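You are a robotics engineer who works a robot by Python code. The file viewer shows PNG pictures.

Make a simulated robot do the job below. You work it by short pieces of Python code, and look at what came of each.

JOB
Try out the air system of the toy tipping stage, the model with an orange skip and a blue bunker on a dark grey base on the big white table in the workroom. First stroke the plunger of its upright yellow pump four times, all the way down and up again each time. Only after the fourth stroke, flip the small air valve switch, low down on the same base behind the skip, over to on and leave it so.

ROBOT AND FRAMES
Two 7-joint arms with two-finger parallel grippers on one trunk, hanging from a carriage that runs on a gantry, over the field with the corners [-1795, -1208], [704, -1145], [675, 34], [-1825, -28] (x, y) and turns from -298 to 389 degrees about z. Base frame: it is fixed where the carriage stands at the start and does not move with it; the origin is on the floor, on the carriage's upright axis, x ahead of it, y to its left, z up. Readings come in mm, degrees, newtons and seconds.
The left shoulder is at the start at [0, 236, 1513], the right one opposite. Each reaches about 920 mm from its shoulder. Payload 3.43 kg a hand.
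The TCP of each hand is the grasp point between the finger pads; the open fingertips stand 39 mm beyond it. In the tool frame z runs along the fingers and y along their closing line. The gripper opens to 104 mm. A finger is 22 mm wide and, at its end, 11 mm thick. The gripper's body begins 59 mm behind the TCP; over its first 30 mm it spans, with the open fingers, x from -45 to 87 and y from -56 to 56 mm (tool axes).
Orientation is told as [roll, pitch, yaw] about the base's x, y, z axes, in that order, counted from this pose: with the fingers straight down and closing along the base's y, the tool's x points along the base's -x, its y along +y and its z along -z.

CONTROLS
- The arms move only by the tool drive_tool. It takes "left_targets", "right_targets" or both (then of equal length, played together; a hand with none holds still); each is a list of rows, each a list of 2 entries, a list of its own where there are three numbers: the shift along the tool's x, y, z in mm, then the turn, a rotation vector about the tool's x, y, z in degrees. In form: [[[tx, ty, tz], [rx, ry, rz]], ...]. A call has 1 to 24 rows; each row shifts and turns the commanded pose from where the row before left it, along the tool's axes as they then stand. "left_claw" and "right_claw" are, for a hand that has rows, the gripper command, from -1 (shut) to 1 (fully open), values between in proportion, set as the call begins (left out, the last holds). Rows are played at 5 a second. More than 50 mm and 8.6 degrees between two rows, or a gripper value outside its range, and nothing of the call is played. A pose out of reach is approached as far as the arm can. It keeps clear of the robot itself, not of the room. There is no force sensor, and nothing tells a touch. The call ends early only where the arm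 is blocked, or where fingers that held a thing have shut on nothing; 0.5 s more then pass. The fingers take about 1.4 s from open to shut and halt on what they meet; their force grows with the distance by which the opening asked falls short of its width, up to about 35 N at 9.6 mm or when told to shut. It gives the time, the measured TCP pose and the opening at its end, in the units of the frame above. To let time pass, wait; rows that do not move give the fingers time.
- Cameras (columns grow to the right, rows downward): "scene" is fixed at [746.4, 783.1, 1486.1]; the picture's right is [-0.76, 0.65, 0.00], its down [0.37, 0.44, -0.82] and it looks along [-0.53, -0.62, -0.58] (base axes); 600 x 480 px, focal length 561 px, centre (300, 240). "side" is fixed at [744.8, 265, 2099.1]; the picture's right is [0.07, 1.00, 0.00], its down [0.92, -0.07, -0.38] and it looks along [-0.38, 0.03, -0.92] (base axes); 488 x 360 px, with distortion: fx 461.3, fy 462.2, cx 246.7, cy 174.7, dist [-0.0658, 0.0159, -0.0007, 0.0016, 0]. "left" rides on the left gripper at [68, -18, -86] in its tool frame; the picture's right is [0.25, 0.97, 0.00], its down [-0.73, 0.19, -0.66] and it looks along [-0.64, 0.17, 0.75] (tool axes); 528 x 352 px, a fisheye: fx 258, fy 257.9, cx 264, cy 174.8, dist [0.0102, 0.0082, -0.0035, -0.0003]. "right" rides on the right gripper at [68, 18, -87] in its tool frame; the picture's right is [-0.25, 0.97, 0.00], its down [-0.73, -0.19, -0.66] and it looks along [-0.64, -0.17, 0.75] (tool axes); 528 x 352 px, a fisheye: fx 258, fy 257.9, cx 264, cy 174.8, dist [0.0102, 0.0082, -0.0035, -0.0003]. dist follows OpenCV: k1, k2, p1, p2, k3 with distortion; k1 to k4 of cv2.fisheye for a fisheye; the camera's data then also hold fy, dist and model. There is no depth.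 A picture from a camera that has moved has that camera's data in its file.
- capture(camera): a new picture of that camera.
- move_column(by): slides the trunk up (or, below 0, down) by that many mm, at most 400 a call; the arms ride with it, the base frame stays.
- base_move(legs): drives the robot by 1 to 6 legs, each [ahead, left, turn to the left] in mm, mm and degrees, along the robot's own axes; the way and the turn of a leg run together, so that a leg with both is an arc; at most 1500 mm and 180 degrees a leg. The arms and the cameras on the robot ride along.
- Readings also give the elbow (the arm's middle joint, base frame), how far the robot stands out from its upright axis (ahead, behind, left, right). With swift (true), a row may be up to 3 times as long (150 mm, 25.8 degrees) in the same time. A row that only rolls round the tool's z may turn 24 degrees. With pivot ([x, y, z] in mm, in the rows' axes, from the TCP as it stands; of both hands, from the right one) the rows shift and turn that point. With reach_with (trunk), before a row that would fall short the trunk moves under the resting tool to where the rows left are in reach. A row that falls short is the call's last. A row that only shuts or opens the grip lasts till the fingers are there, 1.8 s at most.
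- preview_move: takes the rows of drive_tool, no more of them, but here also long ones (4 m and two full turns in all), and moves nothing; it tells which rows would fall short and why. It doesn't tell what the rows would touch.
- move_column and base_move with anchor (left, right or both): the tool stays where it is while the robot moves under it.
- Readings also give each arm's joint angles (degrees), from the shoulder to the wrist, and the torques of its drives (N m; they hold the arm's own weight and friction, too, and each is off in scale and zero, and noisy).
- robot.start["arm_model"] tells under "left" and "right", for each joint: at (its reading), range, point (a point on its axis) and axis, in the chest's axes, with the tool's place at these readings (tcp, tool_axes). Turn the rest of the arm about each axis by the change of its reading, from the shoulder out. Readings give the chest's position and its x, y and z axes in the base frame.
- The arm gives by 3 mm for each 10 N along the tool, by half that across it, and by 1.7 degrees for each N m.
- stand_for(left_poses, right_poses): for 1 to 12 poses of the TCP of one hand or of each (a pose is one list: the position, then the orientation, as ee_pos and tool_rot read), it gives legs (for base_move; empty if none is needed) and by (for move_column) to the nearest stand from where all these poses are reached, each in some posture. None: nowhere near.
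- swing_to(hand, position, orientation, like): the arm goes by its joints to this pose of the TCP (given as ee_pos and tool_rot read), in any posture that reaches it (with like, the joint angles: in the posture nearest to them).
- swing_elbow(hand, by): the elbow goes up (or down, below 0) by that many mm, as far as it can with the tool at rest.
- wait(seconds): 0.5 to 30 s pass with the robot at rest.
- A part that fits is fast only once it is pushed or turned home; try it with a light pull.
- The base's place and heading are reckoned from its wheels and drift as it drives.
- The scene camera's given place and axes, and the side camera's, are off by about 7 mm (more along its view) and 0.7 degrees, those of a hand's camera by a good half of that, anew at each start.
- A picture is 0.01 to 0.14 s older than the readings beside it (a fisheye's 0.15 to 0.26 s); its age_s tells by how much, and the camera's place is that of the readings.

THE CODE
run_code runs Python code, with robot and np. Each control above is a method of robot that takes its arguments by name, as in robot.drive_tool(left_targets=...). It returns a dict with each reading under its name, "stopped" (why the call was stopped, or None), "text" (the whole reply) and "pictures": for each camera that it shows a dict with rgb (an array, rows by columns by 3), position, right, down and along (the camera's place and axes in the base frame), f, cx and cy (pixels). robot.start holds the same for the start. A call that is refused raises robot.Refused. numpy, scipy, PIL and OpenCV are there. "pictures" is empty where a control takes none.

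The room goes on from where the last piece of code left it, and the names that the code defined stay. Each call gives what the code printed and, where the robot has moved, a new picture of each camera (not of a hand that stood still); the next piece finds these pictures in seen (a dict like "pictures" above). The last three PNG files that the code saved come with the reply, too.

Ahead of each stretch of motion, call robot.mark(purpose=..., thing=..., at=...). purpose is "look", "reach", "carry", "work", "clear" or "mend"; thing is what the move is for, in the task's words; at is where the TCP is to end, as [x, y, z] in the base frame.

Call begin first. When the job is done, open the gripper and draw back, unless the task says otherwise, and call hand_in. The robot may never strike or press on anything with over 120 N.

Request:
begin()

```text
The code runs in /workdir/runs/start0.
time: 0.0
left_ee_pos: [371.2, 549.2, 1224.2]
left_tool_rot: [0.0, 0.1, 0.0]
left_grip_width: 104.1
left_joint angles: [40.1, -7.4, 64.1, 61.4, 105.8, 163.9, 65.7]
left_joint torques: [-0.94, 15.31, 13.77, 6.73, 0.13, 0.01, 0.0]
left_elbow: [102.3, 323.0, 1294.4]
right_ee_pos: [399.8, 48.6, 1260.4]
right_tool_rot: [0.0, 0.0, -0.1]
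right_grip_width: 104.1
right_joint angles: [-35.4, -8.4, 77.7, 48.8, 105.8, 163.9, 141.2]
right_joint torques: [0.38, 14.84, 16.78, 8.05, 0.16, 0.0, 0.1]
right_elbow: [115.6, -153.0, 1330.1]
trunk travel left (down, up): [-526.0, 114.0]
robot x, y, heading: [1.8, -0.8, -0.1]
stands out: [463.0, 105.0, 614.0, 335.0]
chest position: [0.1, 0.4, 1512.6]
chest axes: [[1.0, 0.0, 0.0], [0.0, 1.0, 0.0], [0.0, 0.0, 1.0]]
at 0 s; pictures: scene, right, left, side
```

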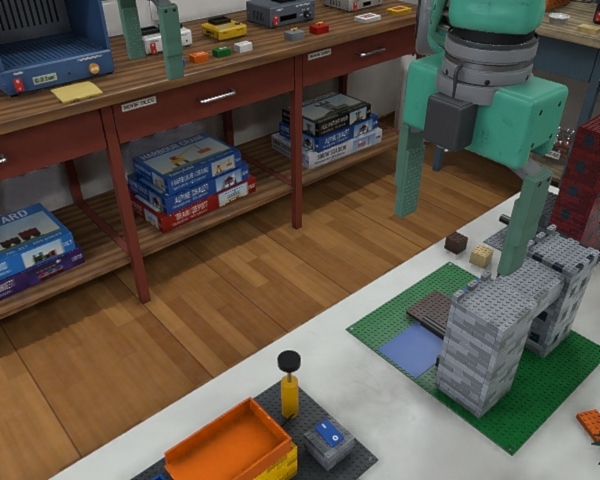

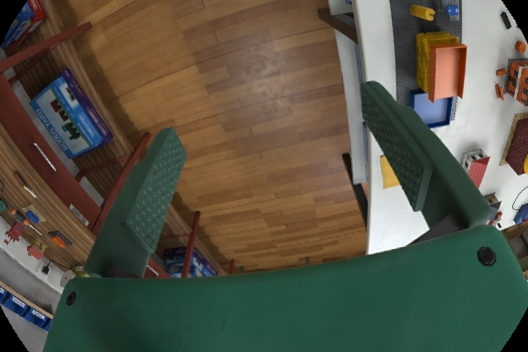

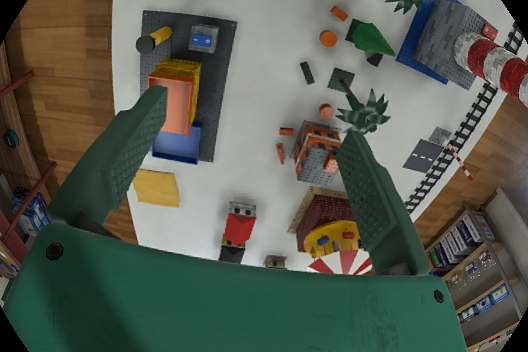

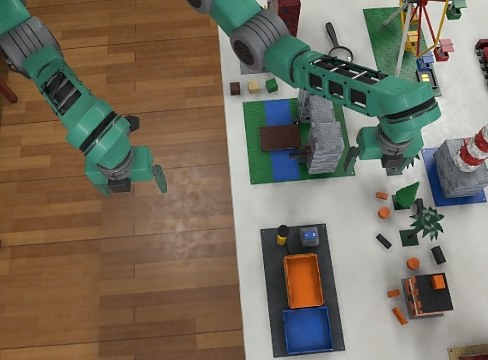

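```python
from PIL import Image
import cv2
S=robot.start
print(S.keys())
for k,p in S['pictures'].items():
    print(k,{a:(b if a!='rgb' else b.shape) for a,b in p.items()})
def crop(p,box,s,name):
    im=Image.fromarray(p['rgb']).crop(box)
    im=im.resize((im.width*s,im.height*s),Image.BICUBIC); im.save(name)
P=S['pictures']
crop(P['scene'],(230,330,400,480),6,'a.png')
crop(P['side'],(250,210,360,320),8,'b.png')
crop(P['left'],(120,0,260,110),7,'c.png')
print(S['arm_model'])
```

```text
dict_keys(['stopped', 'text', 'time', 'left_ee_pos', 'left_tool_rot', 'left_grip_width', 'left_joint angles', 'left_joint torques', 'left_elbow', 'right_ee_pos', 'right_tool_rot', 'right_grip_width', 'right_joint angles', 'right_joint torques', 'right_elbow', 'trunk travel left (down, up)', 'robot x, y, heading', 'stands out', 'chest position', 'chest axes', 'pictures', 'arm_model'])
scene {'position': array([ 746.4,  783.1, 1486.1]), 'right': array([-0.7638,  0.6454,  0.    ]), 'down': array([ 0.3713,  0.4395, -0.8179]), 'along': array([-0.5279, -0.6247, -0.5754]), 'f': 560.7, 'cx': 300.0, 'cy': 240.0, 'age_s': 0.118, 'rgb': (480, 600, 3)}
right {'position': array([ 330.6,   66.1, 1347.2]), 'right': array([2.516e-01, 9.678e-01, 3.000e-04]), 'down': array([ 0.7298, -0.19  ,  0.6568]), 'along': array([ 0.6356, -0.1651, -0.7541]), 'f': 258.0, 'cx': 264.0, 'cy': 174.8, 'fy': 257.9, 'dist': array([ 0.0102,  0.0082, -0.0035, -0.0003]), 'model': 'fisheye', 'age_s': 0.188, 'rgb': (352, 528, 3)}
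left {'position': array([ 303.4,  529.5, 1310.5]), 'right': array([-0.2517,  0.9678, -0.0013]), 'down': array([0.729 , 0.1905, 0.6575]), 'along': array([ 0.6367,  0.1645, -0.7535]), 'f': 258.0, 'cx': 264.0, 'cy': 174.8, 'fy': 257.9, 'dist': array([ 0.0102,  0.0082, -0.0035, -0.0003]), 'model': 'fisheye', 'age_s': 0.163, 'rgb': (352, 528, 3)}
side {'position': array([ 744.8,  265. , 2099.1]), 'right': array([0.0711, 0.9975, 0.    ]), 'down': array([ 0.9219, -0.0657, -0.3819]), 'along': array([-0.3809,  0.0272, -0.9242]), 'f': 461.3, 'cx': 246.7, 'cy': 174.7, 'fy': 462.2, 'dist': array([-0.0658,  0.0159, -0.0007,  0.0016,  0.    ]), 'model': 'radial', 'age_s': 0.123, 'rgb': (360, 488, 3)}
{'left': {'at': [40.11, -7.43, 64.06, 61.4, 105.82, 163.86, 65.71], 'range': [[-107.0, 107.0], [-66.0, 124.0], [-26.0, 95.0], [2.0, 147.0], [-164.0, 164.0], [-164.0, 164.0], [-172.0, 172.0]], 'point': [[0.0, 235.9, 102.8], [0.0, 235.9, 0.0], [-16.0, 222.4, -160.3], [103.1, 322.8, -217.9], [197.9, 402.7, -194.4], [370.8, 548.3, -74.0], [370.8, 548.3, -144.0]], 'axis': [[0.0, 0.0, 1.0], [0.6443, -0.7648, 0.0], [0.6443, -0.7648, 0.0], [0.6443, -0.7648, 0.0], [-0.675, -0.5687, -0.4701], [-0.7893, -0.3562, 0.5002], [0.0, 0.0, 1.0]], 'slides': [False, False, False, False, False, False, False], 'tcp': [370.8, 548.3, -288.5], 'tool_axes': [[-1.0, 0.0, 0.0], [0.0, 1.0, 0.0], [0.0, 0.0, -1.0]]}, 'right': {'at': [-35.4, -8.42, 77.71, 48.77, 105.83, 163.87, 141.22], 'range': [[-107.0, 107.0], [-66.0, 124.0], [-26.0, 95.0], [2.0, 147.0], [-164.0, 164.0], [-164.0, 164.0], [-172.0, 172.0]], 'point': [[0.0, -235.9, 102.8], [0.0, -235.9, 0.0], [-19.3, -249.6, -159.9], [114.8, -154.3, -182.0], [215.9, -82.5, -158.5], [400.1, 48.4, -38.1], [400.1, 48.4, -108.1]], 'axis': [[0.0, 0.0, -1.0], [0.5792, -0.8152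, 0.0], [0.5792, -0.8152, 0.0], [0.5792, -0.8152, 0.0], [0.7194, 0.5112, 0.4702], [0.5424, 0.6751, -0.5], [0.0001, 0.0001, -1.0]], 'slides': [False, False, False, False, False, False, False], 'tcp': [400.1, 48.4, -252.5], 'tool_axes': [[-1.0, 0.0, -0.0001], [0.0001, 1.0, 0.0001], [0.0001, 0.0001, -1.0]]}}
at 0 s; pictures: a.png, b.png, c.png
```

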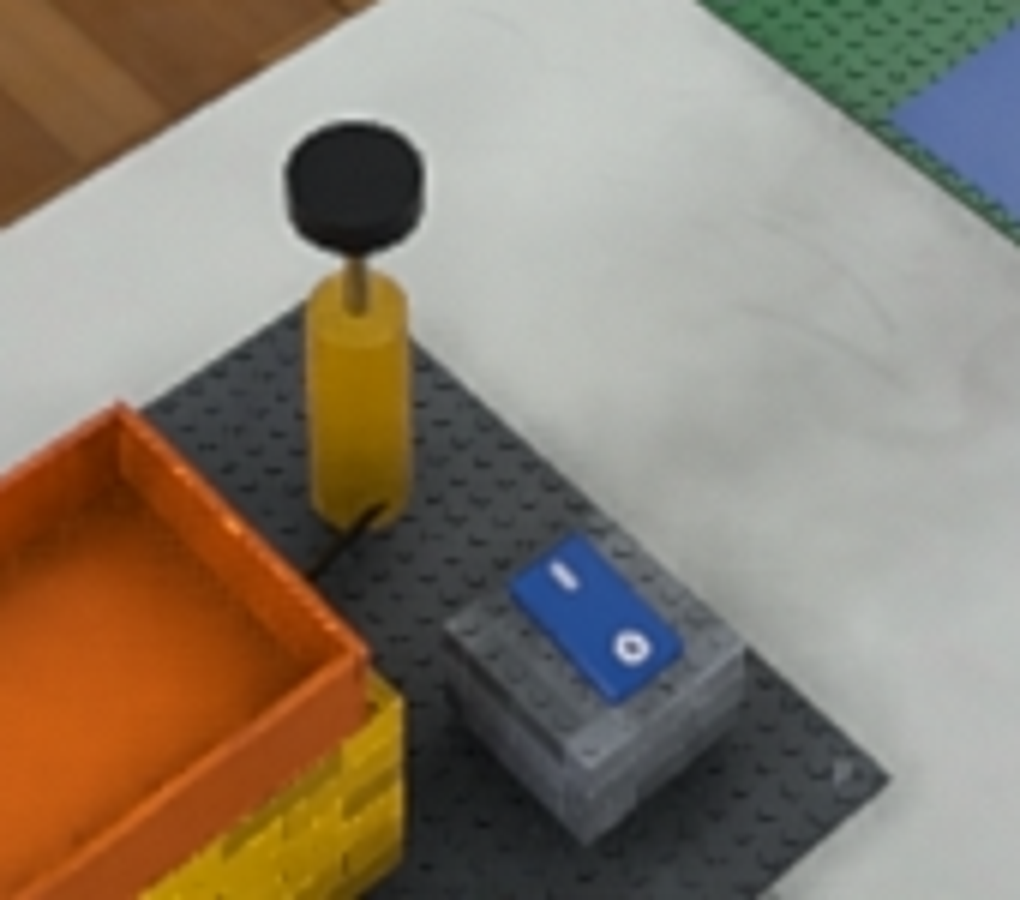

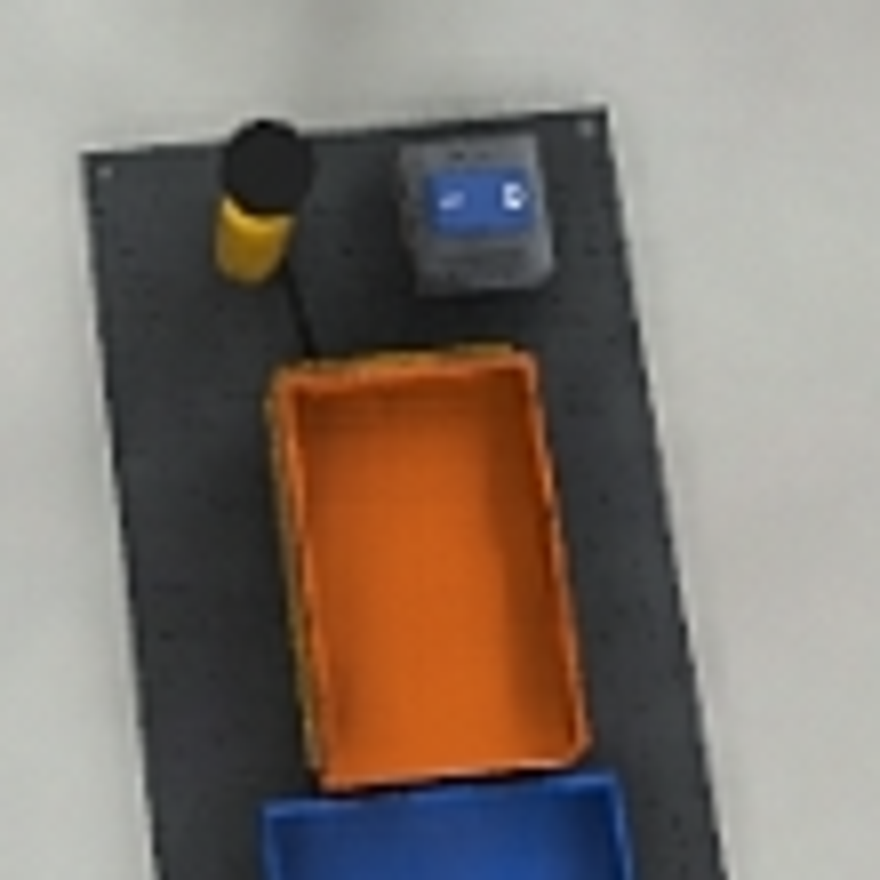

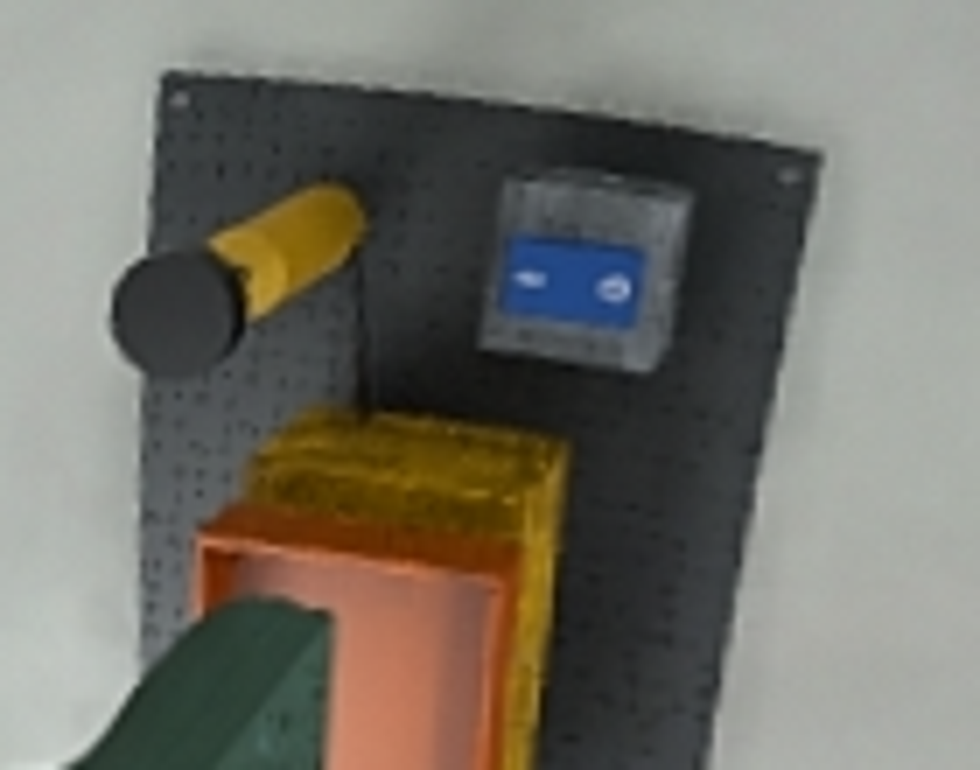

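```python
def ray(p,u,v):
    fx=p['f'];fy=p.get('fy',fx)
    K=np.array([[fx,0,p['cx']],[0,fy,p['cy']],[0,0,1.]])
    pt=np.array([[[u,v]]],float)
    m=p.get('model')
    if m=='fisheye': x,y=cv2.fisheye.undistortPoints(pt,K,np.array(p['dist'],float))[0,0]
    elif m=='radial': x,y=cv2.undistortPoints(pt,K,np.array(p['dist'],float))[0,0]
    else: x,y=(u-p['cx'])/fx,(v-p['cy'])/fy
    d=x*np.array(p['right'])+y*np.array(p['down'])+np.array(p['along'])
    return np.array(p['position'],float),d/np.linalg.norm(d)
def proj(p,X):
    X=np.atleast_2d(np.array(X,float))-p['position']
    c=np.stack([X@p['right'],X@p['down'],X@p['along']],1)
    fx=p['f'];fy=p.get('fy',fx)
    K=np.array([[fx,0,p['cx']],[0,fy,p['cy']],[0,0,1.]])
    m=p.get('model')
    if m=='fisheye': return cv2.fisheye.projectPoints(c[None],np.zeros(3),np.zeros(3),K,np.array(p['dist'],float))[0][0]
    return cv2.projectPoints(c,np.zeros(3),np.zeros(3),K,np.array(p['dist'],float) if m=='radial' else np.zeros(5))[0][:,0]
def tri(rs):
    A=np.zeros((3,3));b=np.zeros(3)
    for o,d in rs:
        M=np.eye(3)-np.outer(d,d);A+=M;b+=M@o
    X=np.linalg.solve(A,b)
    return X,[round(float(np.linalg.norm(np.cross(X-o,d))),1) for o,d in rs]
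def atz(r,z):
    o,d=r; return o+d*(z-o[2])/d[2]
np.set_printoptions(precision=1,suppress=True)
def sc(u,v): return ray(P['scene'],230+u/6-.5,330+v/6-.5)
def si(u,v): return ray(P['side'],250+u/8-.5,210+v/8-.5)
def le(u,v): return ray(P['left'],120+u/7-.5,v/7-.5)
print('knob top',tri([sc(355,171),si(268,163),le(176,314)]))
print('I',tri([sc(564,575),si(452,200),le(528,278)]))
print('O',tri([sc(632,648),si(514,195),le(614,289)]))
print('corner',tri([sc(890,776),si(607,103),le(823,152)]))
print('screw',tri([sc(843,771),si(587,126),le(789,176)]))
print('corner2',tri([si(81,153),le(162,73)]))
print('skip corner -y',tri([sc(121,405),si(277,380),le(199,537)]))
print('skip corner +y',tri([sc(365,655),si(533,352),le(508,580)]))
print('cyl top',tri([sc(357,308),le(245,275)]))
crop(P['right'],(390,0,490,100),8,'a.png')
crop(P['scene'],(380,0,600,300),3,'b.png')
```

```text
knob top (array([421. , 376.7, 929.1]), [1.6, 7.6, 8.2])
I (array([419.2, 444.1, 856.3]), [2.2, 9.4, 11.2])
O (array([418.8, 465.9, 853.1]), [2.2, 9.5, 11.3])
corner (array([378.7, 508.7, 817. ]), [2.6, 10.4, 12.4])
screw (array([386.6, 501.1, 817.5]), [2.6, 9.7, 11.9])
corner2 (array([382.9, 322.5, 827.5]), [7.5, 7.5])
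skip corner -y (array([486.3, 374.7, 899.8]), [1.0, 8.0, 8.7])
skip corner +y (array([484.6, 457.5, 899.6]), [1.9, 9.6, 10.1])
cyl top (array([418.4, 368.1, 875.4]), [2.5, 2.5])
at 0 s; pictures: a.png, b.png
```

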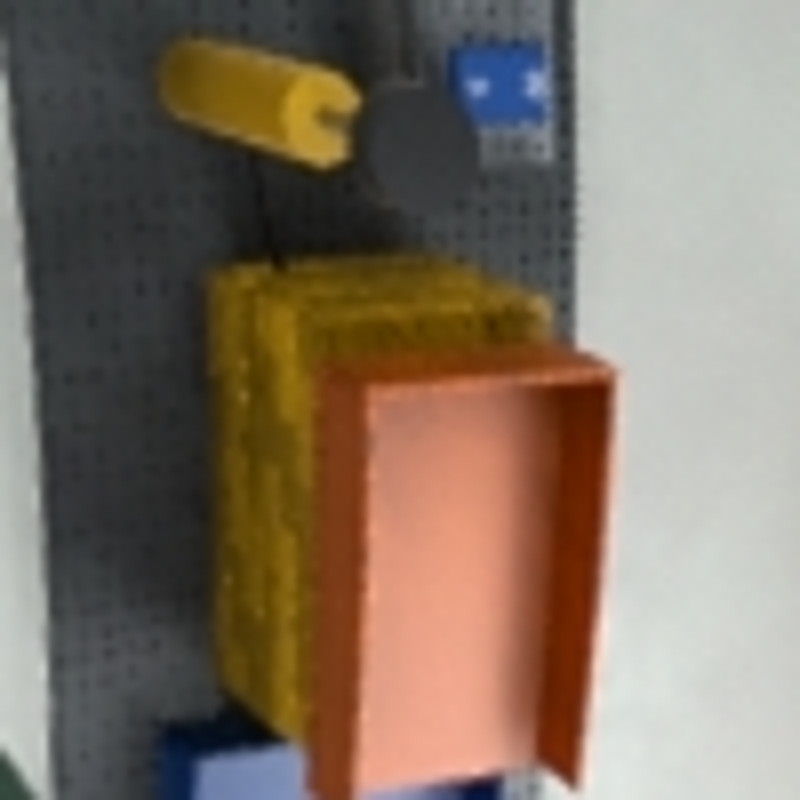

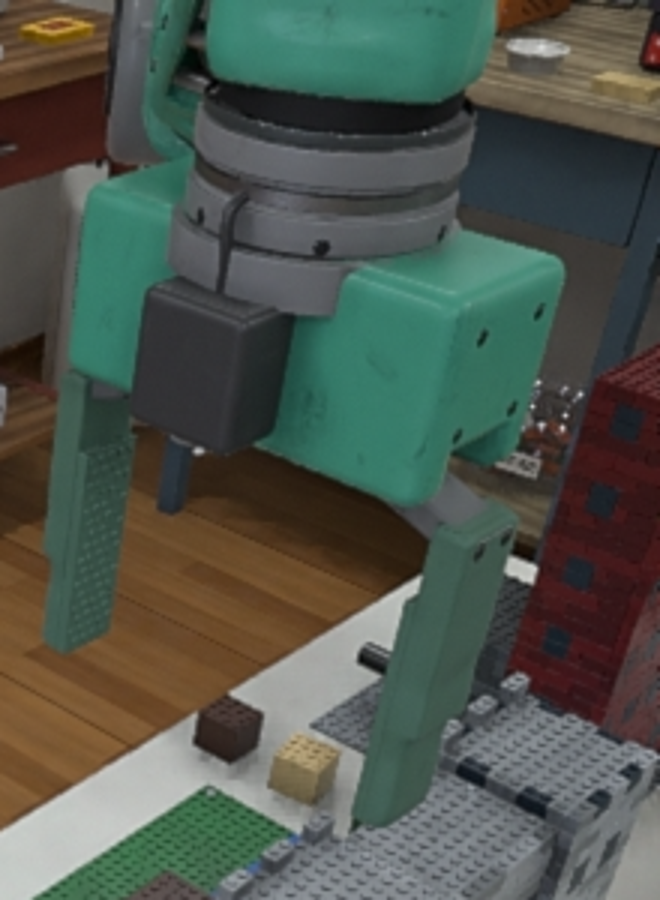

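```python
from scipy.optimize import least_squares
from scipy.spatial.transform import Rotation as Rot
def csc(u,v): return ('scene',P['scene'],230+u/6-.5,330+v/6-.5)
def csi(u,v): return ('side',P['side'],250+u/8-.5,210+v/8-.5)
def cle(u,v): return ('left',P['left'],120+u/7-.5,v/7-.5)
def cri(u,v): return ('right',P['right'],390+u/8-.5,v/8-.5)
obs={'knob':[csc(355,171),csi(268,163),cle(176,314),cri(424,146)],
'I':[csc(564,575),csi(452,200),cle(528,278),cri(477,87)],
'O':[csc(632,648),csi(514,195),cle(614,289),cri(537,86)],
'corner':[csc(890,776),csi(607,103),cle(823,152)],
'screw':[csc(843,771),csi(587,126),cle(789,176)],
'corner2':[csi(81,153),cle(162,73)],
'screw2':[csi(104,171),cle(180,99)],
'skipm':[csc(121,405),csi(277,380),cle(199,537),cri(366,391)],
'skipp':[csc(365,655),csi(533,352),cle(508,580),cri(617,368)],
'cyltop':[csc(357,308),cri(323,117)],
}
cams=['scene','side','left','right']
def adj(p,d):
    q=dict(p);M=np.stack([p['right'],p['down'],p['along']],1)
    q['position']=p['position']+M@d[:3]
    M2=M@Rot.from_rotvec(np.radians(d[3:])).as_matrix()
    q['right'],q['down'],q['along']=M2.T
    return q
def bundle(obs,sig=0.6):
    names=list(obs)
    X0=np.array([tri([ray(p,u,v) for c,p,u,v in obs[n]])[0] for n in names])
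    pr={'scene':[4,4,6,.4,.4,.4],'side':[4,4,6,.4,.4,.4],'left':[2.3,2.3,3,.25,.25,.25],'right':[2.3,2.3,3,.25,.25,.25]}
    def f(x):
        D={c:x[6*i:6*i+6] for i,c in enumerate(cams)};X=x[24:].reshape(-1,3)
        r=[D[c]/np.array(pr[c]) for c in cams]
        for n,Xi in zip(names,X):
            for c,p,u,v in obs[n]:
                r.append((proj(adj(p,D[c]),Xi)[0]-[u,v])/sig)
        return np.concatenate(r)
    s=least_squares(f,np.r_[np.zeros(24),X0.ravel()])
    C=np.linalg.inv(s.jac.T@s.jac);sd=np.sqrt(np.diag(C))[24:].reshape(-1,3)
    D={c:s.x[6*i:6*i+6] for i,c in enumerate(cams)};X=dict(zip(names,s.x[24:].reshape(-1,3)))
    for c in cams: print(c,np.round(D[c],2).tolist())
    k=24
    for n,e in zip(names,sd):
        m=len(obs[n])*2
        print(n,X[n],e,s.fun[k:k+m]*sig);k+=m
    return D,X
D,X=bundle(obs)
crop(P['side'],(220,60,460,260),4,'a.png')
crop(P['side'],(70,120,190,210),8,'b.png')
```

```text
scene [0.26, 2.12, 8.64, -0.0, -0.28, -0.07]
side [-2.44, -0.37, 2.18, 0.03, -0.65, 0.13]
left [2.63, 1.49, -2.88, -0.07, 0.22, 0.23]
right [-0.93, 0.83, 2.8, -0.15, -0.23, 0.0]
knob [418.6 367.3 916.9] [2.3 2.4 3.9] [ 0.3  0.5 -0.1 -0.2 -0.7 -0.1  0.2  0.1]
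I [416.7 436.4 844.1] [2.4 2.5 4.5] [-0.2 -0.1 -0.1 -0.2  0.4  0.  -0.   0. ]
O [416.5 458.8 841.7] [2.4 2.5 4.5] [-0.1 -0.2 -0.   0.   0.4  0.1 -0.2 -0.1]
corner [375.5 501.7 804. ] [2.5 2.6 5.3] [-0.  -0.1 -0.3  0.2  0.4  0. ]
screw [383.5 494.3 805. ] [2.5 2.6 5.3] [-0.3 -0.1  0.1  0.1  0.4 -0.2]
corner2 [379.8 310.7 803.6] [2.6 3.  5.8] [ 0.1  0.1 -0.1 -0.1]
screw2 [387. 318. 805.] [2.6 2.9 5.8] [-0.1 -0.1  0.   0.1]
skipm [485.2 367.1 890.5] [2.4 2.4 4. ] [-0.2  0.   0.5 -0.3 -0.2  0.1 -0.2 -0.1]
skipp [483.6 450.5 890.5] [2.4 2.4 4. ] [ 0.5  0.  -0.2  0.3 -0.3  0.1 -0.1  0.2]
cyltop [419.1 367.  872.7] [2.4 2.5 4.3] [-0.  0.  0. -0.]
at 0 s; pictures: a.png, b.png
```

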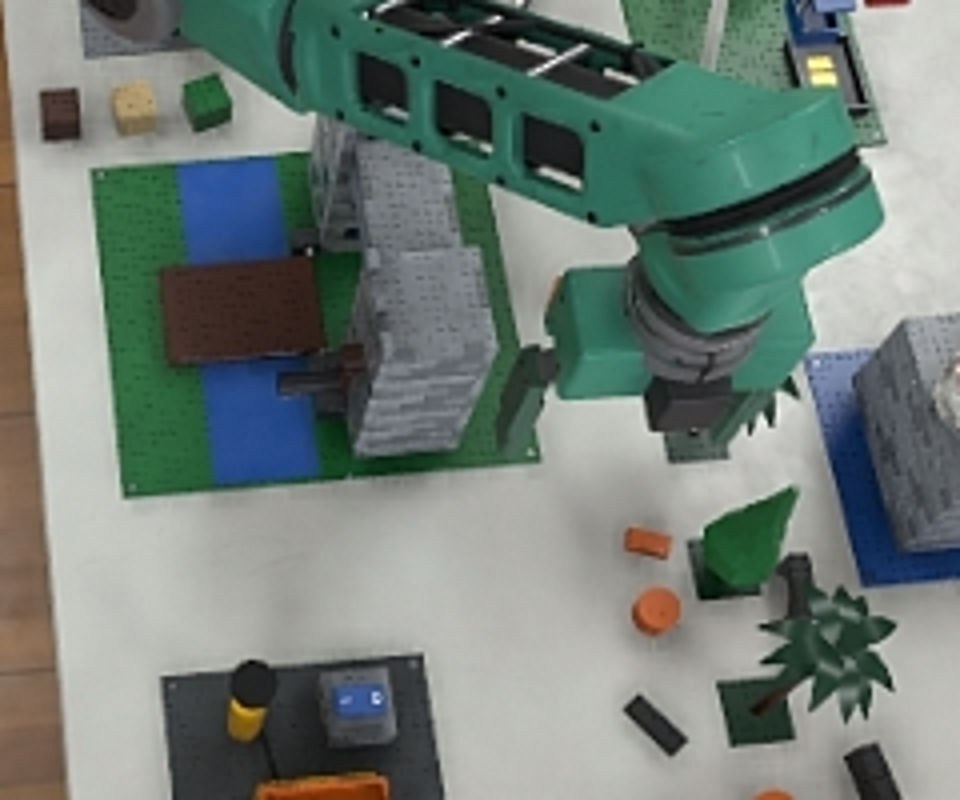

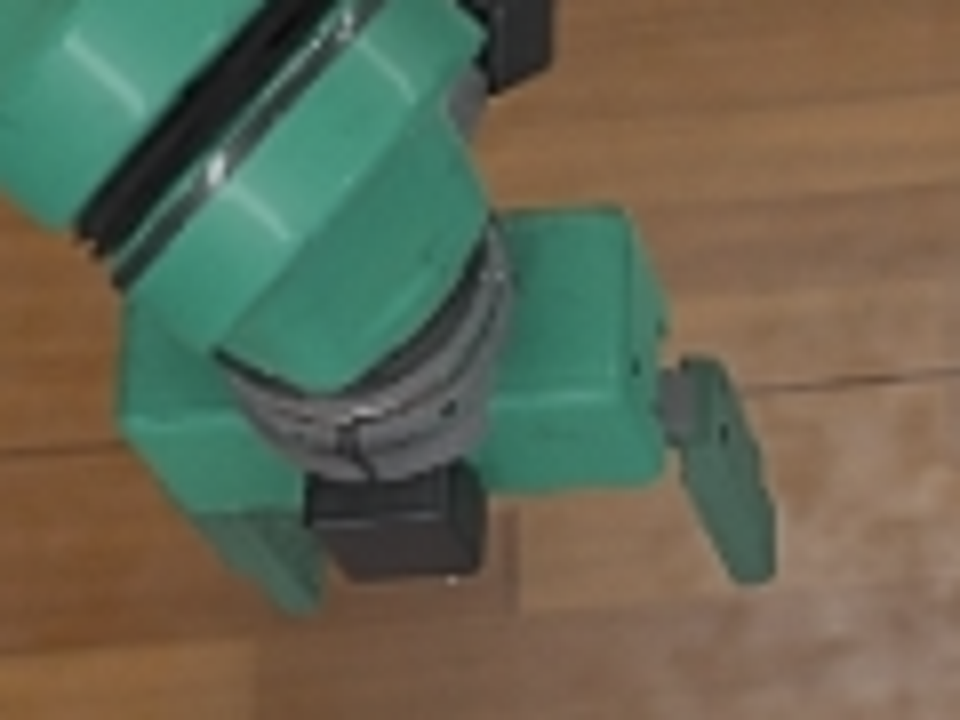

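```python
from PIL import ImageDraw
R0=np.diag([-1.,1,-1])
def Rtool(rpy): return Rot.from_euler('xyz',rpy,degrees=True).as_matrix()@R0
def show(p,box,s,name,pts=()):
    im=Image.fromarray(p['rgb']).crop(box);im=im.resize((im.width*s,im.height*s),Image.BICUBIC)
    d=ImageDraw.Draw(im)
    if len(pts):
        for u,v in proj(p,pts):
            x=(u+.5-box[0])*s;y=(v+.5-box[1])*s
            d.ellipse([x-2,y-2,x+2,y+2],fill=(255,0,0))
    im.save(name)
T=np.array(S['left_ee_pos']);Rt=Rtool(S['left_tool_rot'])
tips=[T+Rt@np.array([a,b,39]) for a in(-11,11) for b in(-52,52,-63,63)]
show(P['left'],(120,60,400,180),4,'a.png',tips)
show(adj(P['scene'],D['scene']),(380,160,560,300),6,'b.png',tips)
print('castle top',tri([ray(adj(P['scene'],D['scene']),497,332),ray(adj(P['side'],D['side']),220+497/4,60+348/4)]))
goal=np.array([418.6,367.3,1010])
d=Rt.T@(goal-T)
r=robot.preview_move(left_targets=[[d.tolist(),[0,0,0]],[[0,0,90],[0,0,0]],[[0,64,0],[0,0,0]],[[0,0,40],[0,0,0]]])
print(r['text'])
```

```text
castle top (array([222.6, 547.1, 978.8]), [2.9, 2.9])
every row is in reach
at 0 s; pictures: scene, side, a.png, b.png
```

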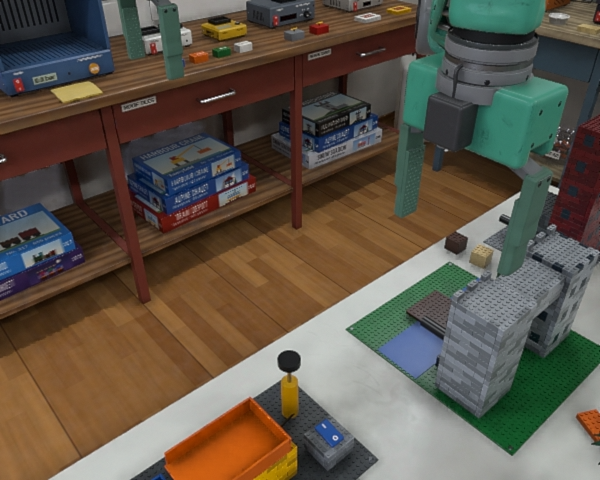

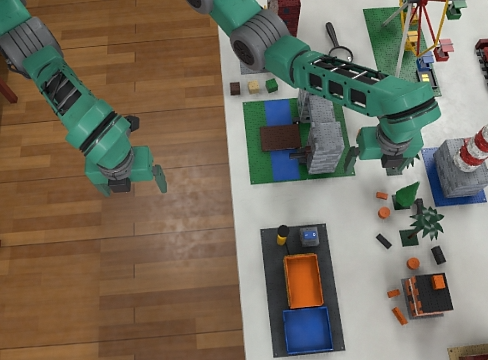

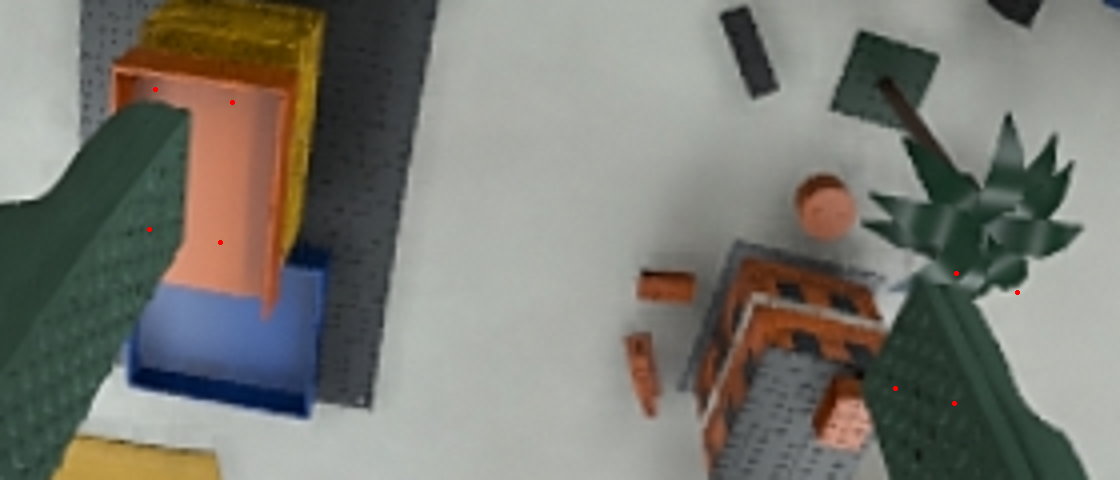

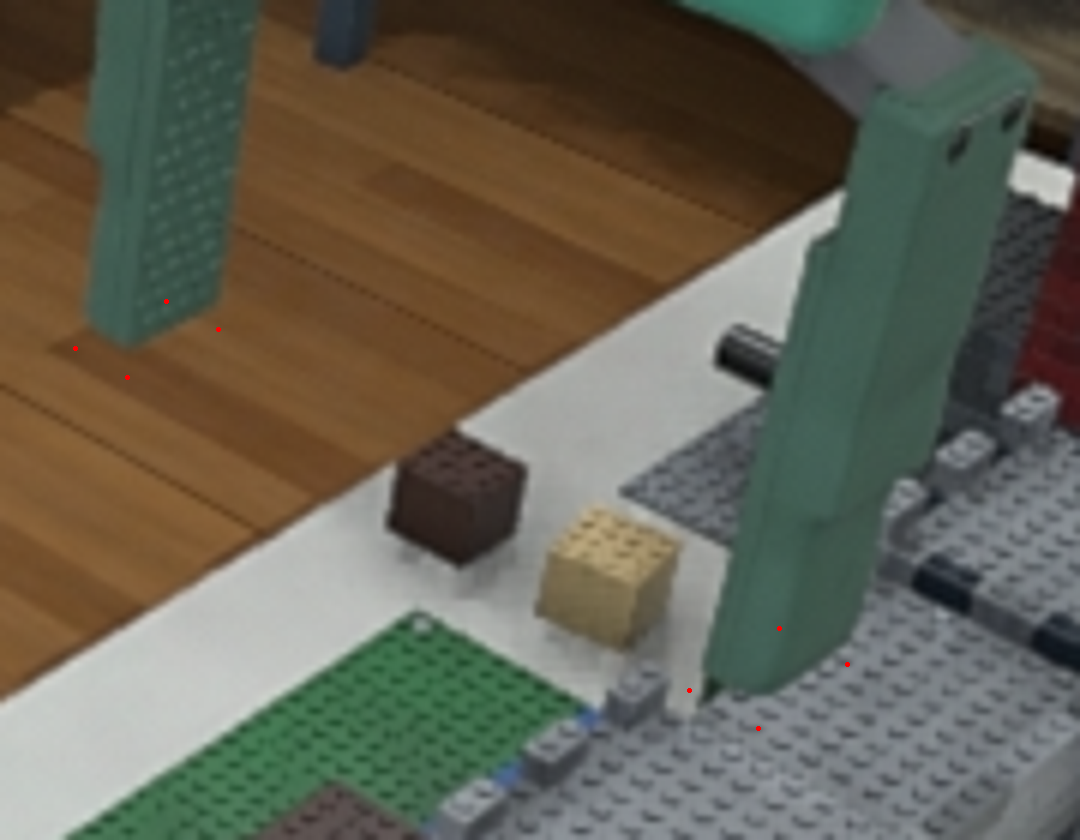

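```python
Tr=np.array(S['right_ee_pos']);Rr=Rtool(S['right_tool_rot'])
tipsr=[Tr+Rr@np.array([a,b,39]) for a in(-11,11) for b in(-52,52,-63,63)]
show(P['right'],(140,60,420,180),4,'a.png',tipsr)
show(adj(P['scene'],D['scene']),(100,20,210,100),8,'b.png',tipsr)
print(Rt.T@(P['left']['position']-T),Rr.T@(P['right']['position']-Tr))
c=robot.capture(camera='left');print(c['text'],c['pictures']['left']['position'])
```

```text
[ 68.  -19.7 -86.2] [ 69.2  17.4 -86.8]
taken [ 303.4  529.5 1310.5]
at 0 s; pictures: a.png, b.png
```

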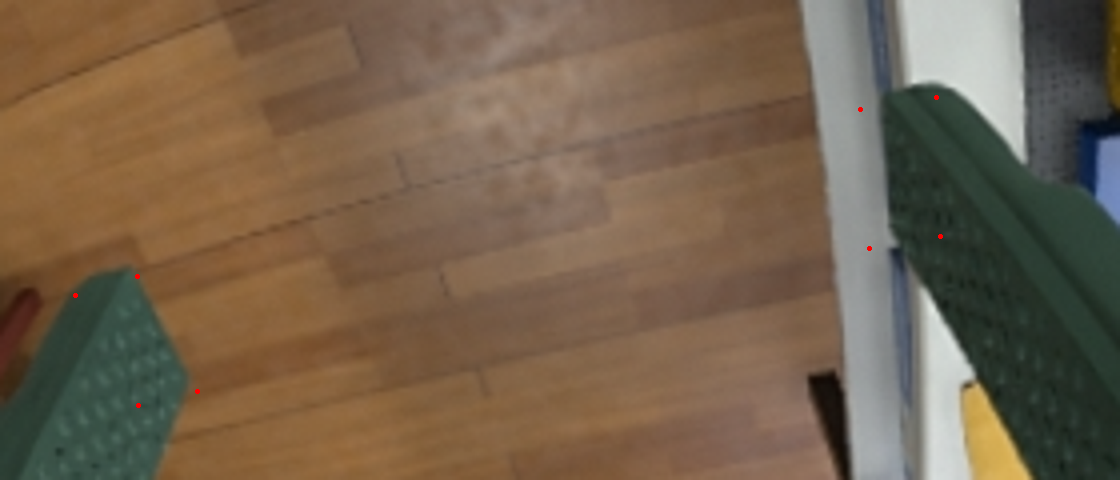

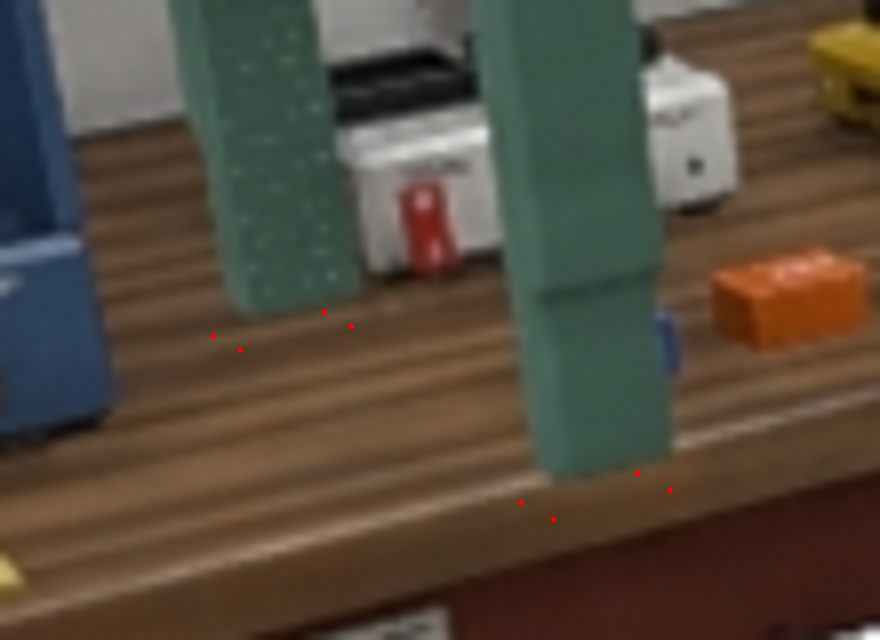

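```python
def px(box,s,u,v): return (box[0]+u/s-.5,box[1]+v/s-.5)
known=[]
def addk(c,p,box,s,u,v,T,R,t,sig): known.append((c,p,*px(box,s,u,v),T+R@np.array(t,float),sig))
for (u,v),t in [((189,110),(11,-52,39)),((183,246),(-11,-52,39)),((917,276),(11,52,39)),((863,380),(-11,52,39))]:
    addk('left',P['left'],(120,60),4,u,v,T,Rt,t,2.)
for (u,v),t in [((134,267),(11,-52,39)),((189,378),(-11,-52,39)),((883,94),(11,52,39)),((891,229),(-11,52,39))]:
    addk('right',P['right'],(140,60),4,u,v,Tr,Rr,t,2.)
for (u,v),t in [((133,349),(-11,-52,39)),((220,303),(11,-52,39)),((765,700),(-11,63,39)),((852,640),(11,63,39))]:
    addk('scene',P['scene'],(380,160),6,u,v,T,Rt,t,1.5)
for (u,v),t in [((250,317),(-11,-52,39)),((360,293),(11,-52,39)),((562,482),(-11,63,39)),((676,457),(11,63,39))]:
    addk('scene',P['scene'],(100,20),8,u,v,Tr,Rr,t,1.2)
def bundle(obs,sig=0.6):
    names=list(obs)
    X0=np.array([tri([ray(p,u,v) for c,p,u,v in obs[n]])[0] for n in names])
    pr={'scene':[5,5,9,.5,.5,.5],'side':[5,5,9,.5,.5,.5],'left':[2.5,2.5,4,.3,.3,.3],'right':[2.5,2.5,4,.3,.3,.3]}
    def f(x):
        D={c:x[6*i:6*i+6] for i,c in enumerate(cams)};X=x[24:].reshape(-1,3)
        r=[D[c]/np.array(pr[c]) for c in cams]
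        for n,Xi in zip(names,X):
            for c,p,u,v in obs[n]:
                r.append((proj(adj(p,D[c]),Xi)[0]-[u,v])/sig)
        for c,p,u,v,Xk,sg in known: r.append((proj(adj(p,D[c]),Xk)[0]-[u,v])/sg)
        return np.concatenate(r)
    s=least_squares(f,np.r_[np.zeros(24),X0.ravel()])
    C=np.linalg.inv(s.jac.T@s.jac);sd=np.sqrt(np.diag(C))[24:].reshape(-1,3)
    D={c:s.x[6*i:6*i+6] for i,c in enumerate(cams)};X=dict(zip(names,s.x[24:].reshape(-1,3)))
    for c in cams: print(c,np.round(D[c],2).tolist())
    k=24
    for n,e in zip(names,sd):
        m=len(obs[n])*2
        print(n,X[n],e,s.fun[k:k+m]*sig);k+=m
    print(s.fun[k:])
    return D,X
D,X=bundle(obs)
def circ(c,r,n=24): return [np.array(c)+r*np.array([np.cos(a),np.sin(a),0]) for a in np.linspace(0,2*np.pi,n,endpoint=False)]
k=X['knob']
show(adj(P['scene'],D['scene']),(260,340,320,430),11,'a.png',circ(k,15)+circ(k-[0,0,12],15)+circ(X['cyltop'],12))
```

```text
scene [0.22, 5.42, 9.2, -0.14, -0.33, -0.27]
side [-1.99, 0.23, 2.64, -0.05, -0.62, 0.09]
left [5.0, -0.23, -0.81, -0.18, 0.22, 0.18]
right [-0.43, 0.72, 5.38, -0.1, -0.24, -0.1]
knob [419.9 368.7 911.9] [1.3 1.3 2. ] [ 0.4  0.4 -0.1 -0.1 -0.7  0.   0.2  0.1]
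I [417.8 438.2 839. ] [1.5 1.3 2.7] [-0.2 -0.1 -0.1 -0.2  0.4  0.  -0.  -0. ]
O [417.6 460.7 836.7] [1.5 1.3 2.8] [-0.1 -0.1 -0.   0.   0.3  0.1 -0.2 -0.1]
corner [376.4 503.7 799.2] [1.7 1.4 3.7] [ 0.  -0.1 -0.3  0.1  0.2  0.1]
screw [384.5 496.3 800.2] [1.7 1.4 3.6] [-0.2 -0.1  0.1  0.   0.3 -0.1]
corner2 [380.9 312.  798.4] [1.9 2.2 4.7] [ 0.1  0.1 -0.  -0. ]
screw2 [388.1 319.3 799.8] [1.9 2.2 4.6] [-0.1 -0.1  0.1  0.1]
skipm [486.7 368.7 885.4] [1.4 1.4 2.2] [-0.2 -0.   0.6 -0.2 -0.1  0.  -0.2 -0.2]
skipp [484.9 452.4 885.7] [1.4 1.3 2.3] [ 0.4  0.  -0.1  0.4 -0.3  0.1 -0.1  0.2]
cyltop [420.5 368.6 867.4] [1.5 1.4 2.4] [ 0. -0. -0.  0.]
[ 0.6 -0.5  0.4 -0.1  0.2 -0.7 -0.4  0.8 -0.2 -0.6  0.7  0.5 -0.2 -0.5
 -0.1  0.8 -0.2  0.2  0.3  0.  -0.3  0.2  0.  -0.2 -0.2 -0.1 -0.1 -0.1
 -0.1  0.2  0.2 -0.2]
at 0 s; pictures: a.png
```

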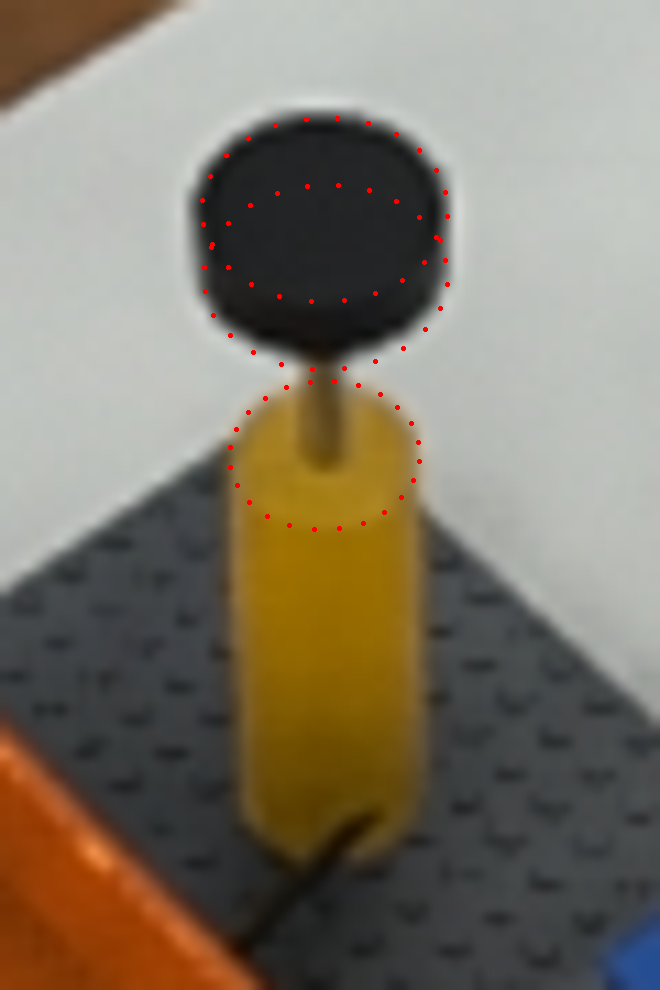

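```python
cmd=np.array([371.0,548.7,1224.2])
def rows_for(pts):
    global cmd
    rows=[];c=cmd.copy()
    for p in pts:
        p=np.array(p,float);rows.append([(R0.T@(p-c)).tolist(),[0,0,0]]);c=p
    return rows,c
def go(pts,claw=None):
    global cmd
    rows,c=rows_for(pts)
    kw={} if claw is None else {'left_claw':claw}
    r=robot.drive_tool(left_targets=rows,**kw)
    cmd=c
    print('cmd',cmd,'meas',r['left_ee_pos'],r['left_tool_rot'],'w',r['left_grip_width'],'stop',r['stopped'],'\n tq',r['left_joint torques'],'q',r['left_joint angles'],'elbow',r['left_elbow'],'chest',r['chest position'])
    return r
def ease(n): 
    t=np.arange(1,n+1)/n; return t*t*(3-2*t)
goal=np.array([420,368.7,995.])
a=cmd.copy();ctl=np.array([goal[0]-8,goal[1]+30,1130.])
pts=[(1-s)**2*a+2*s*(1-s)*ctl+s*s*goal for s in ease(11)]
robot.mark(purpose='reach',thing='plunger of the yellow pump',at=[420,368.7,942])
r1=go(pts,claw=0.0)
print(r1['text'])
```

```text
cmd [420.  368.7 995. ] meas [420.0, 367.6, 994.7] [0.0, 0.1, 0.0] w 51.9 stop None 
 tq [-1.54, 12.33, 11.73, 7.07, 0.21, -0.07, 0.05] q [17.4, -11.8, 33.4, 73.0, 141.2, 116.1, 124.0] elbow [56.4, 254.2, 1215.2] chest [0.2, 0.2, 1512.3]
time: 2.8
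left_ee_pos: [420.0, 367.6, 994.7]
left_tool_rot: [0.0, 0.1, 0.0]
left_grip_width: 51.9
left_joint angles: [17.4, -11.8, 33.4, 73.0, 141.2, 116.1, 124.0]
left_joint torques: [-1.54, 12.33, 11.73, 7.07, 0.21, -0.07, 0.05]
left_elbow: [56.4, 254.2, 1215.2]
right_ee_pos: [399.8, 48.7, 1260.4]
right_tool_rot: [0.0, 0.0, -0.1]
right_grip_width: 104.1
right_joint angles: [-35.4, -8.4, 78.0, 48.6, 105.7, 164.0, 141.1]
right_joint torques: [0.42, 14.84, 16.75, 8.12, 0.16, 0.03, 0.04]
right_elbow: [115.6, -153.0, 1330.1]
left joints allow a turn about the tool's z of: [300.0, -50.0]
trunk travel left (down, up): [-526.0, 114.0]
robot x, y, heading: [1.8, -0.8, -0.1]
stands out: [483.0, 112.0, 429.0, 335.0]
chest position: [0.2, 0.2, 1512.3]
chest axes: [[1.0, 0.0, 0.0], [0.0, 1.0, 0.0001], [0.0, -0.0001, 1.0]]
at 3 s; pictures: scene, left, side
```

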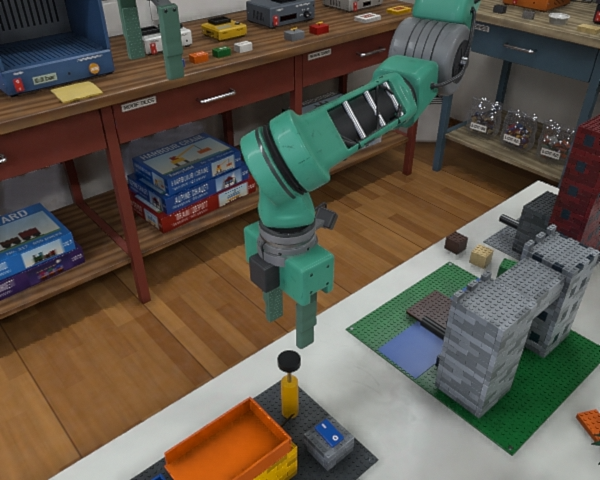

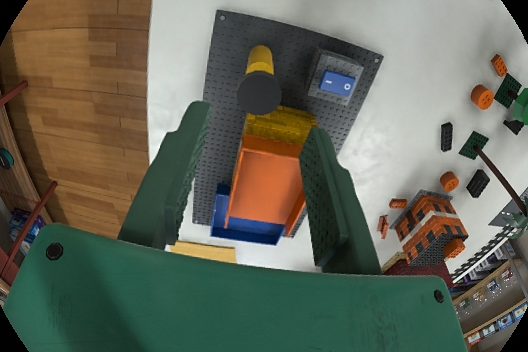

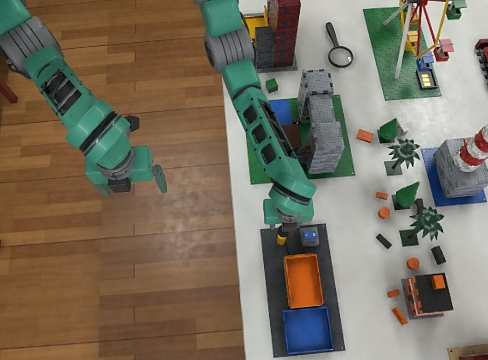

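```python
P1=dict(seen)
T1=np.array(r1['left_ee_pos'])
print(P1['left']['position'],P1['left']['position']-T1)
k=X['knob']
tips=[cmd+R0@np.array([a,b,z]) for a in(-11,11) for b in(-26,26) for z in (39,49)]
show(adj(P1['left'],D['left']),(180,0,400,180),5,'a.png',circ(k,15)+tips+[X[n] for n in X])
show(adj(P1['scene'],D['scene']),(250,280,340,400),8,'b.png',tips+[cmd+R0@np.array([a,37,z]) for a in(-11,11) for z in (39,49)])
show(adj(P1['left'],D['left']),(300,40,390,115),11,'c.png')
```

```text
[ 352.2  348.8 1081. ] [-67.8 -18.8  86.3]
at 3 s; pictures: a.png, b.png, c.png
```

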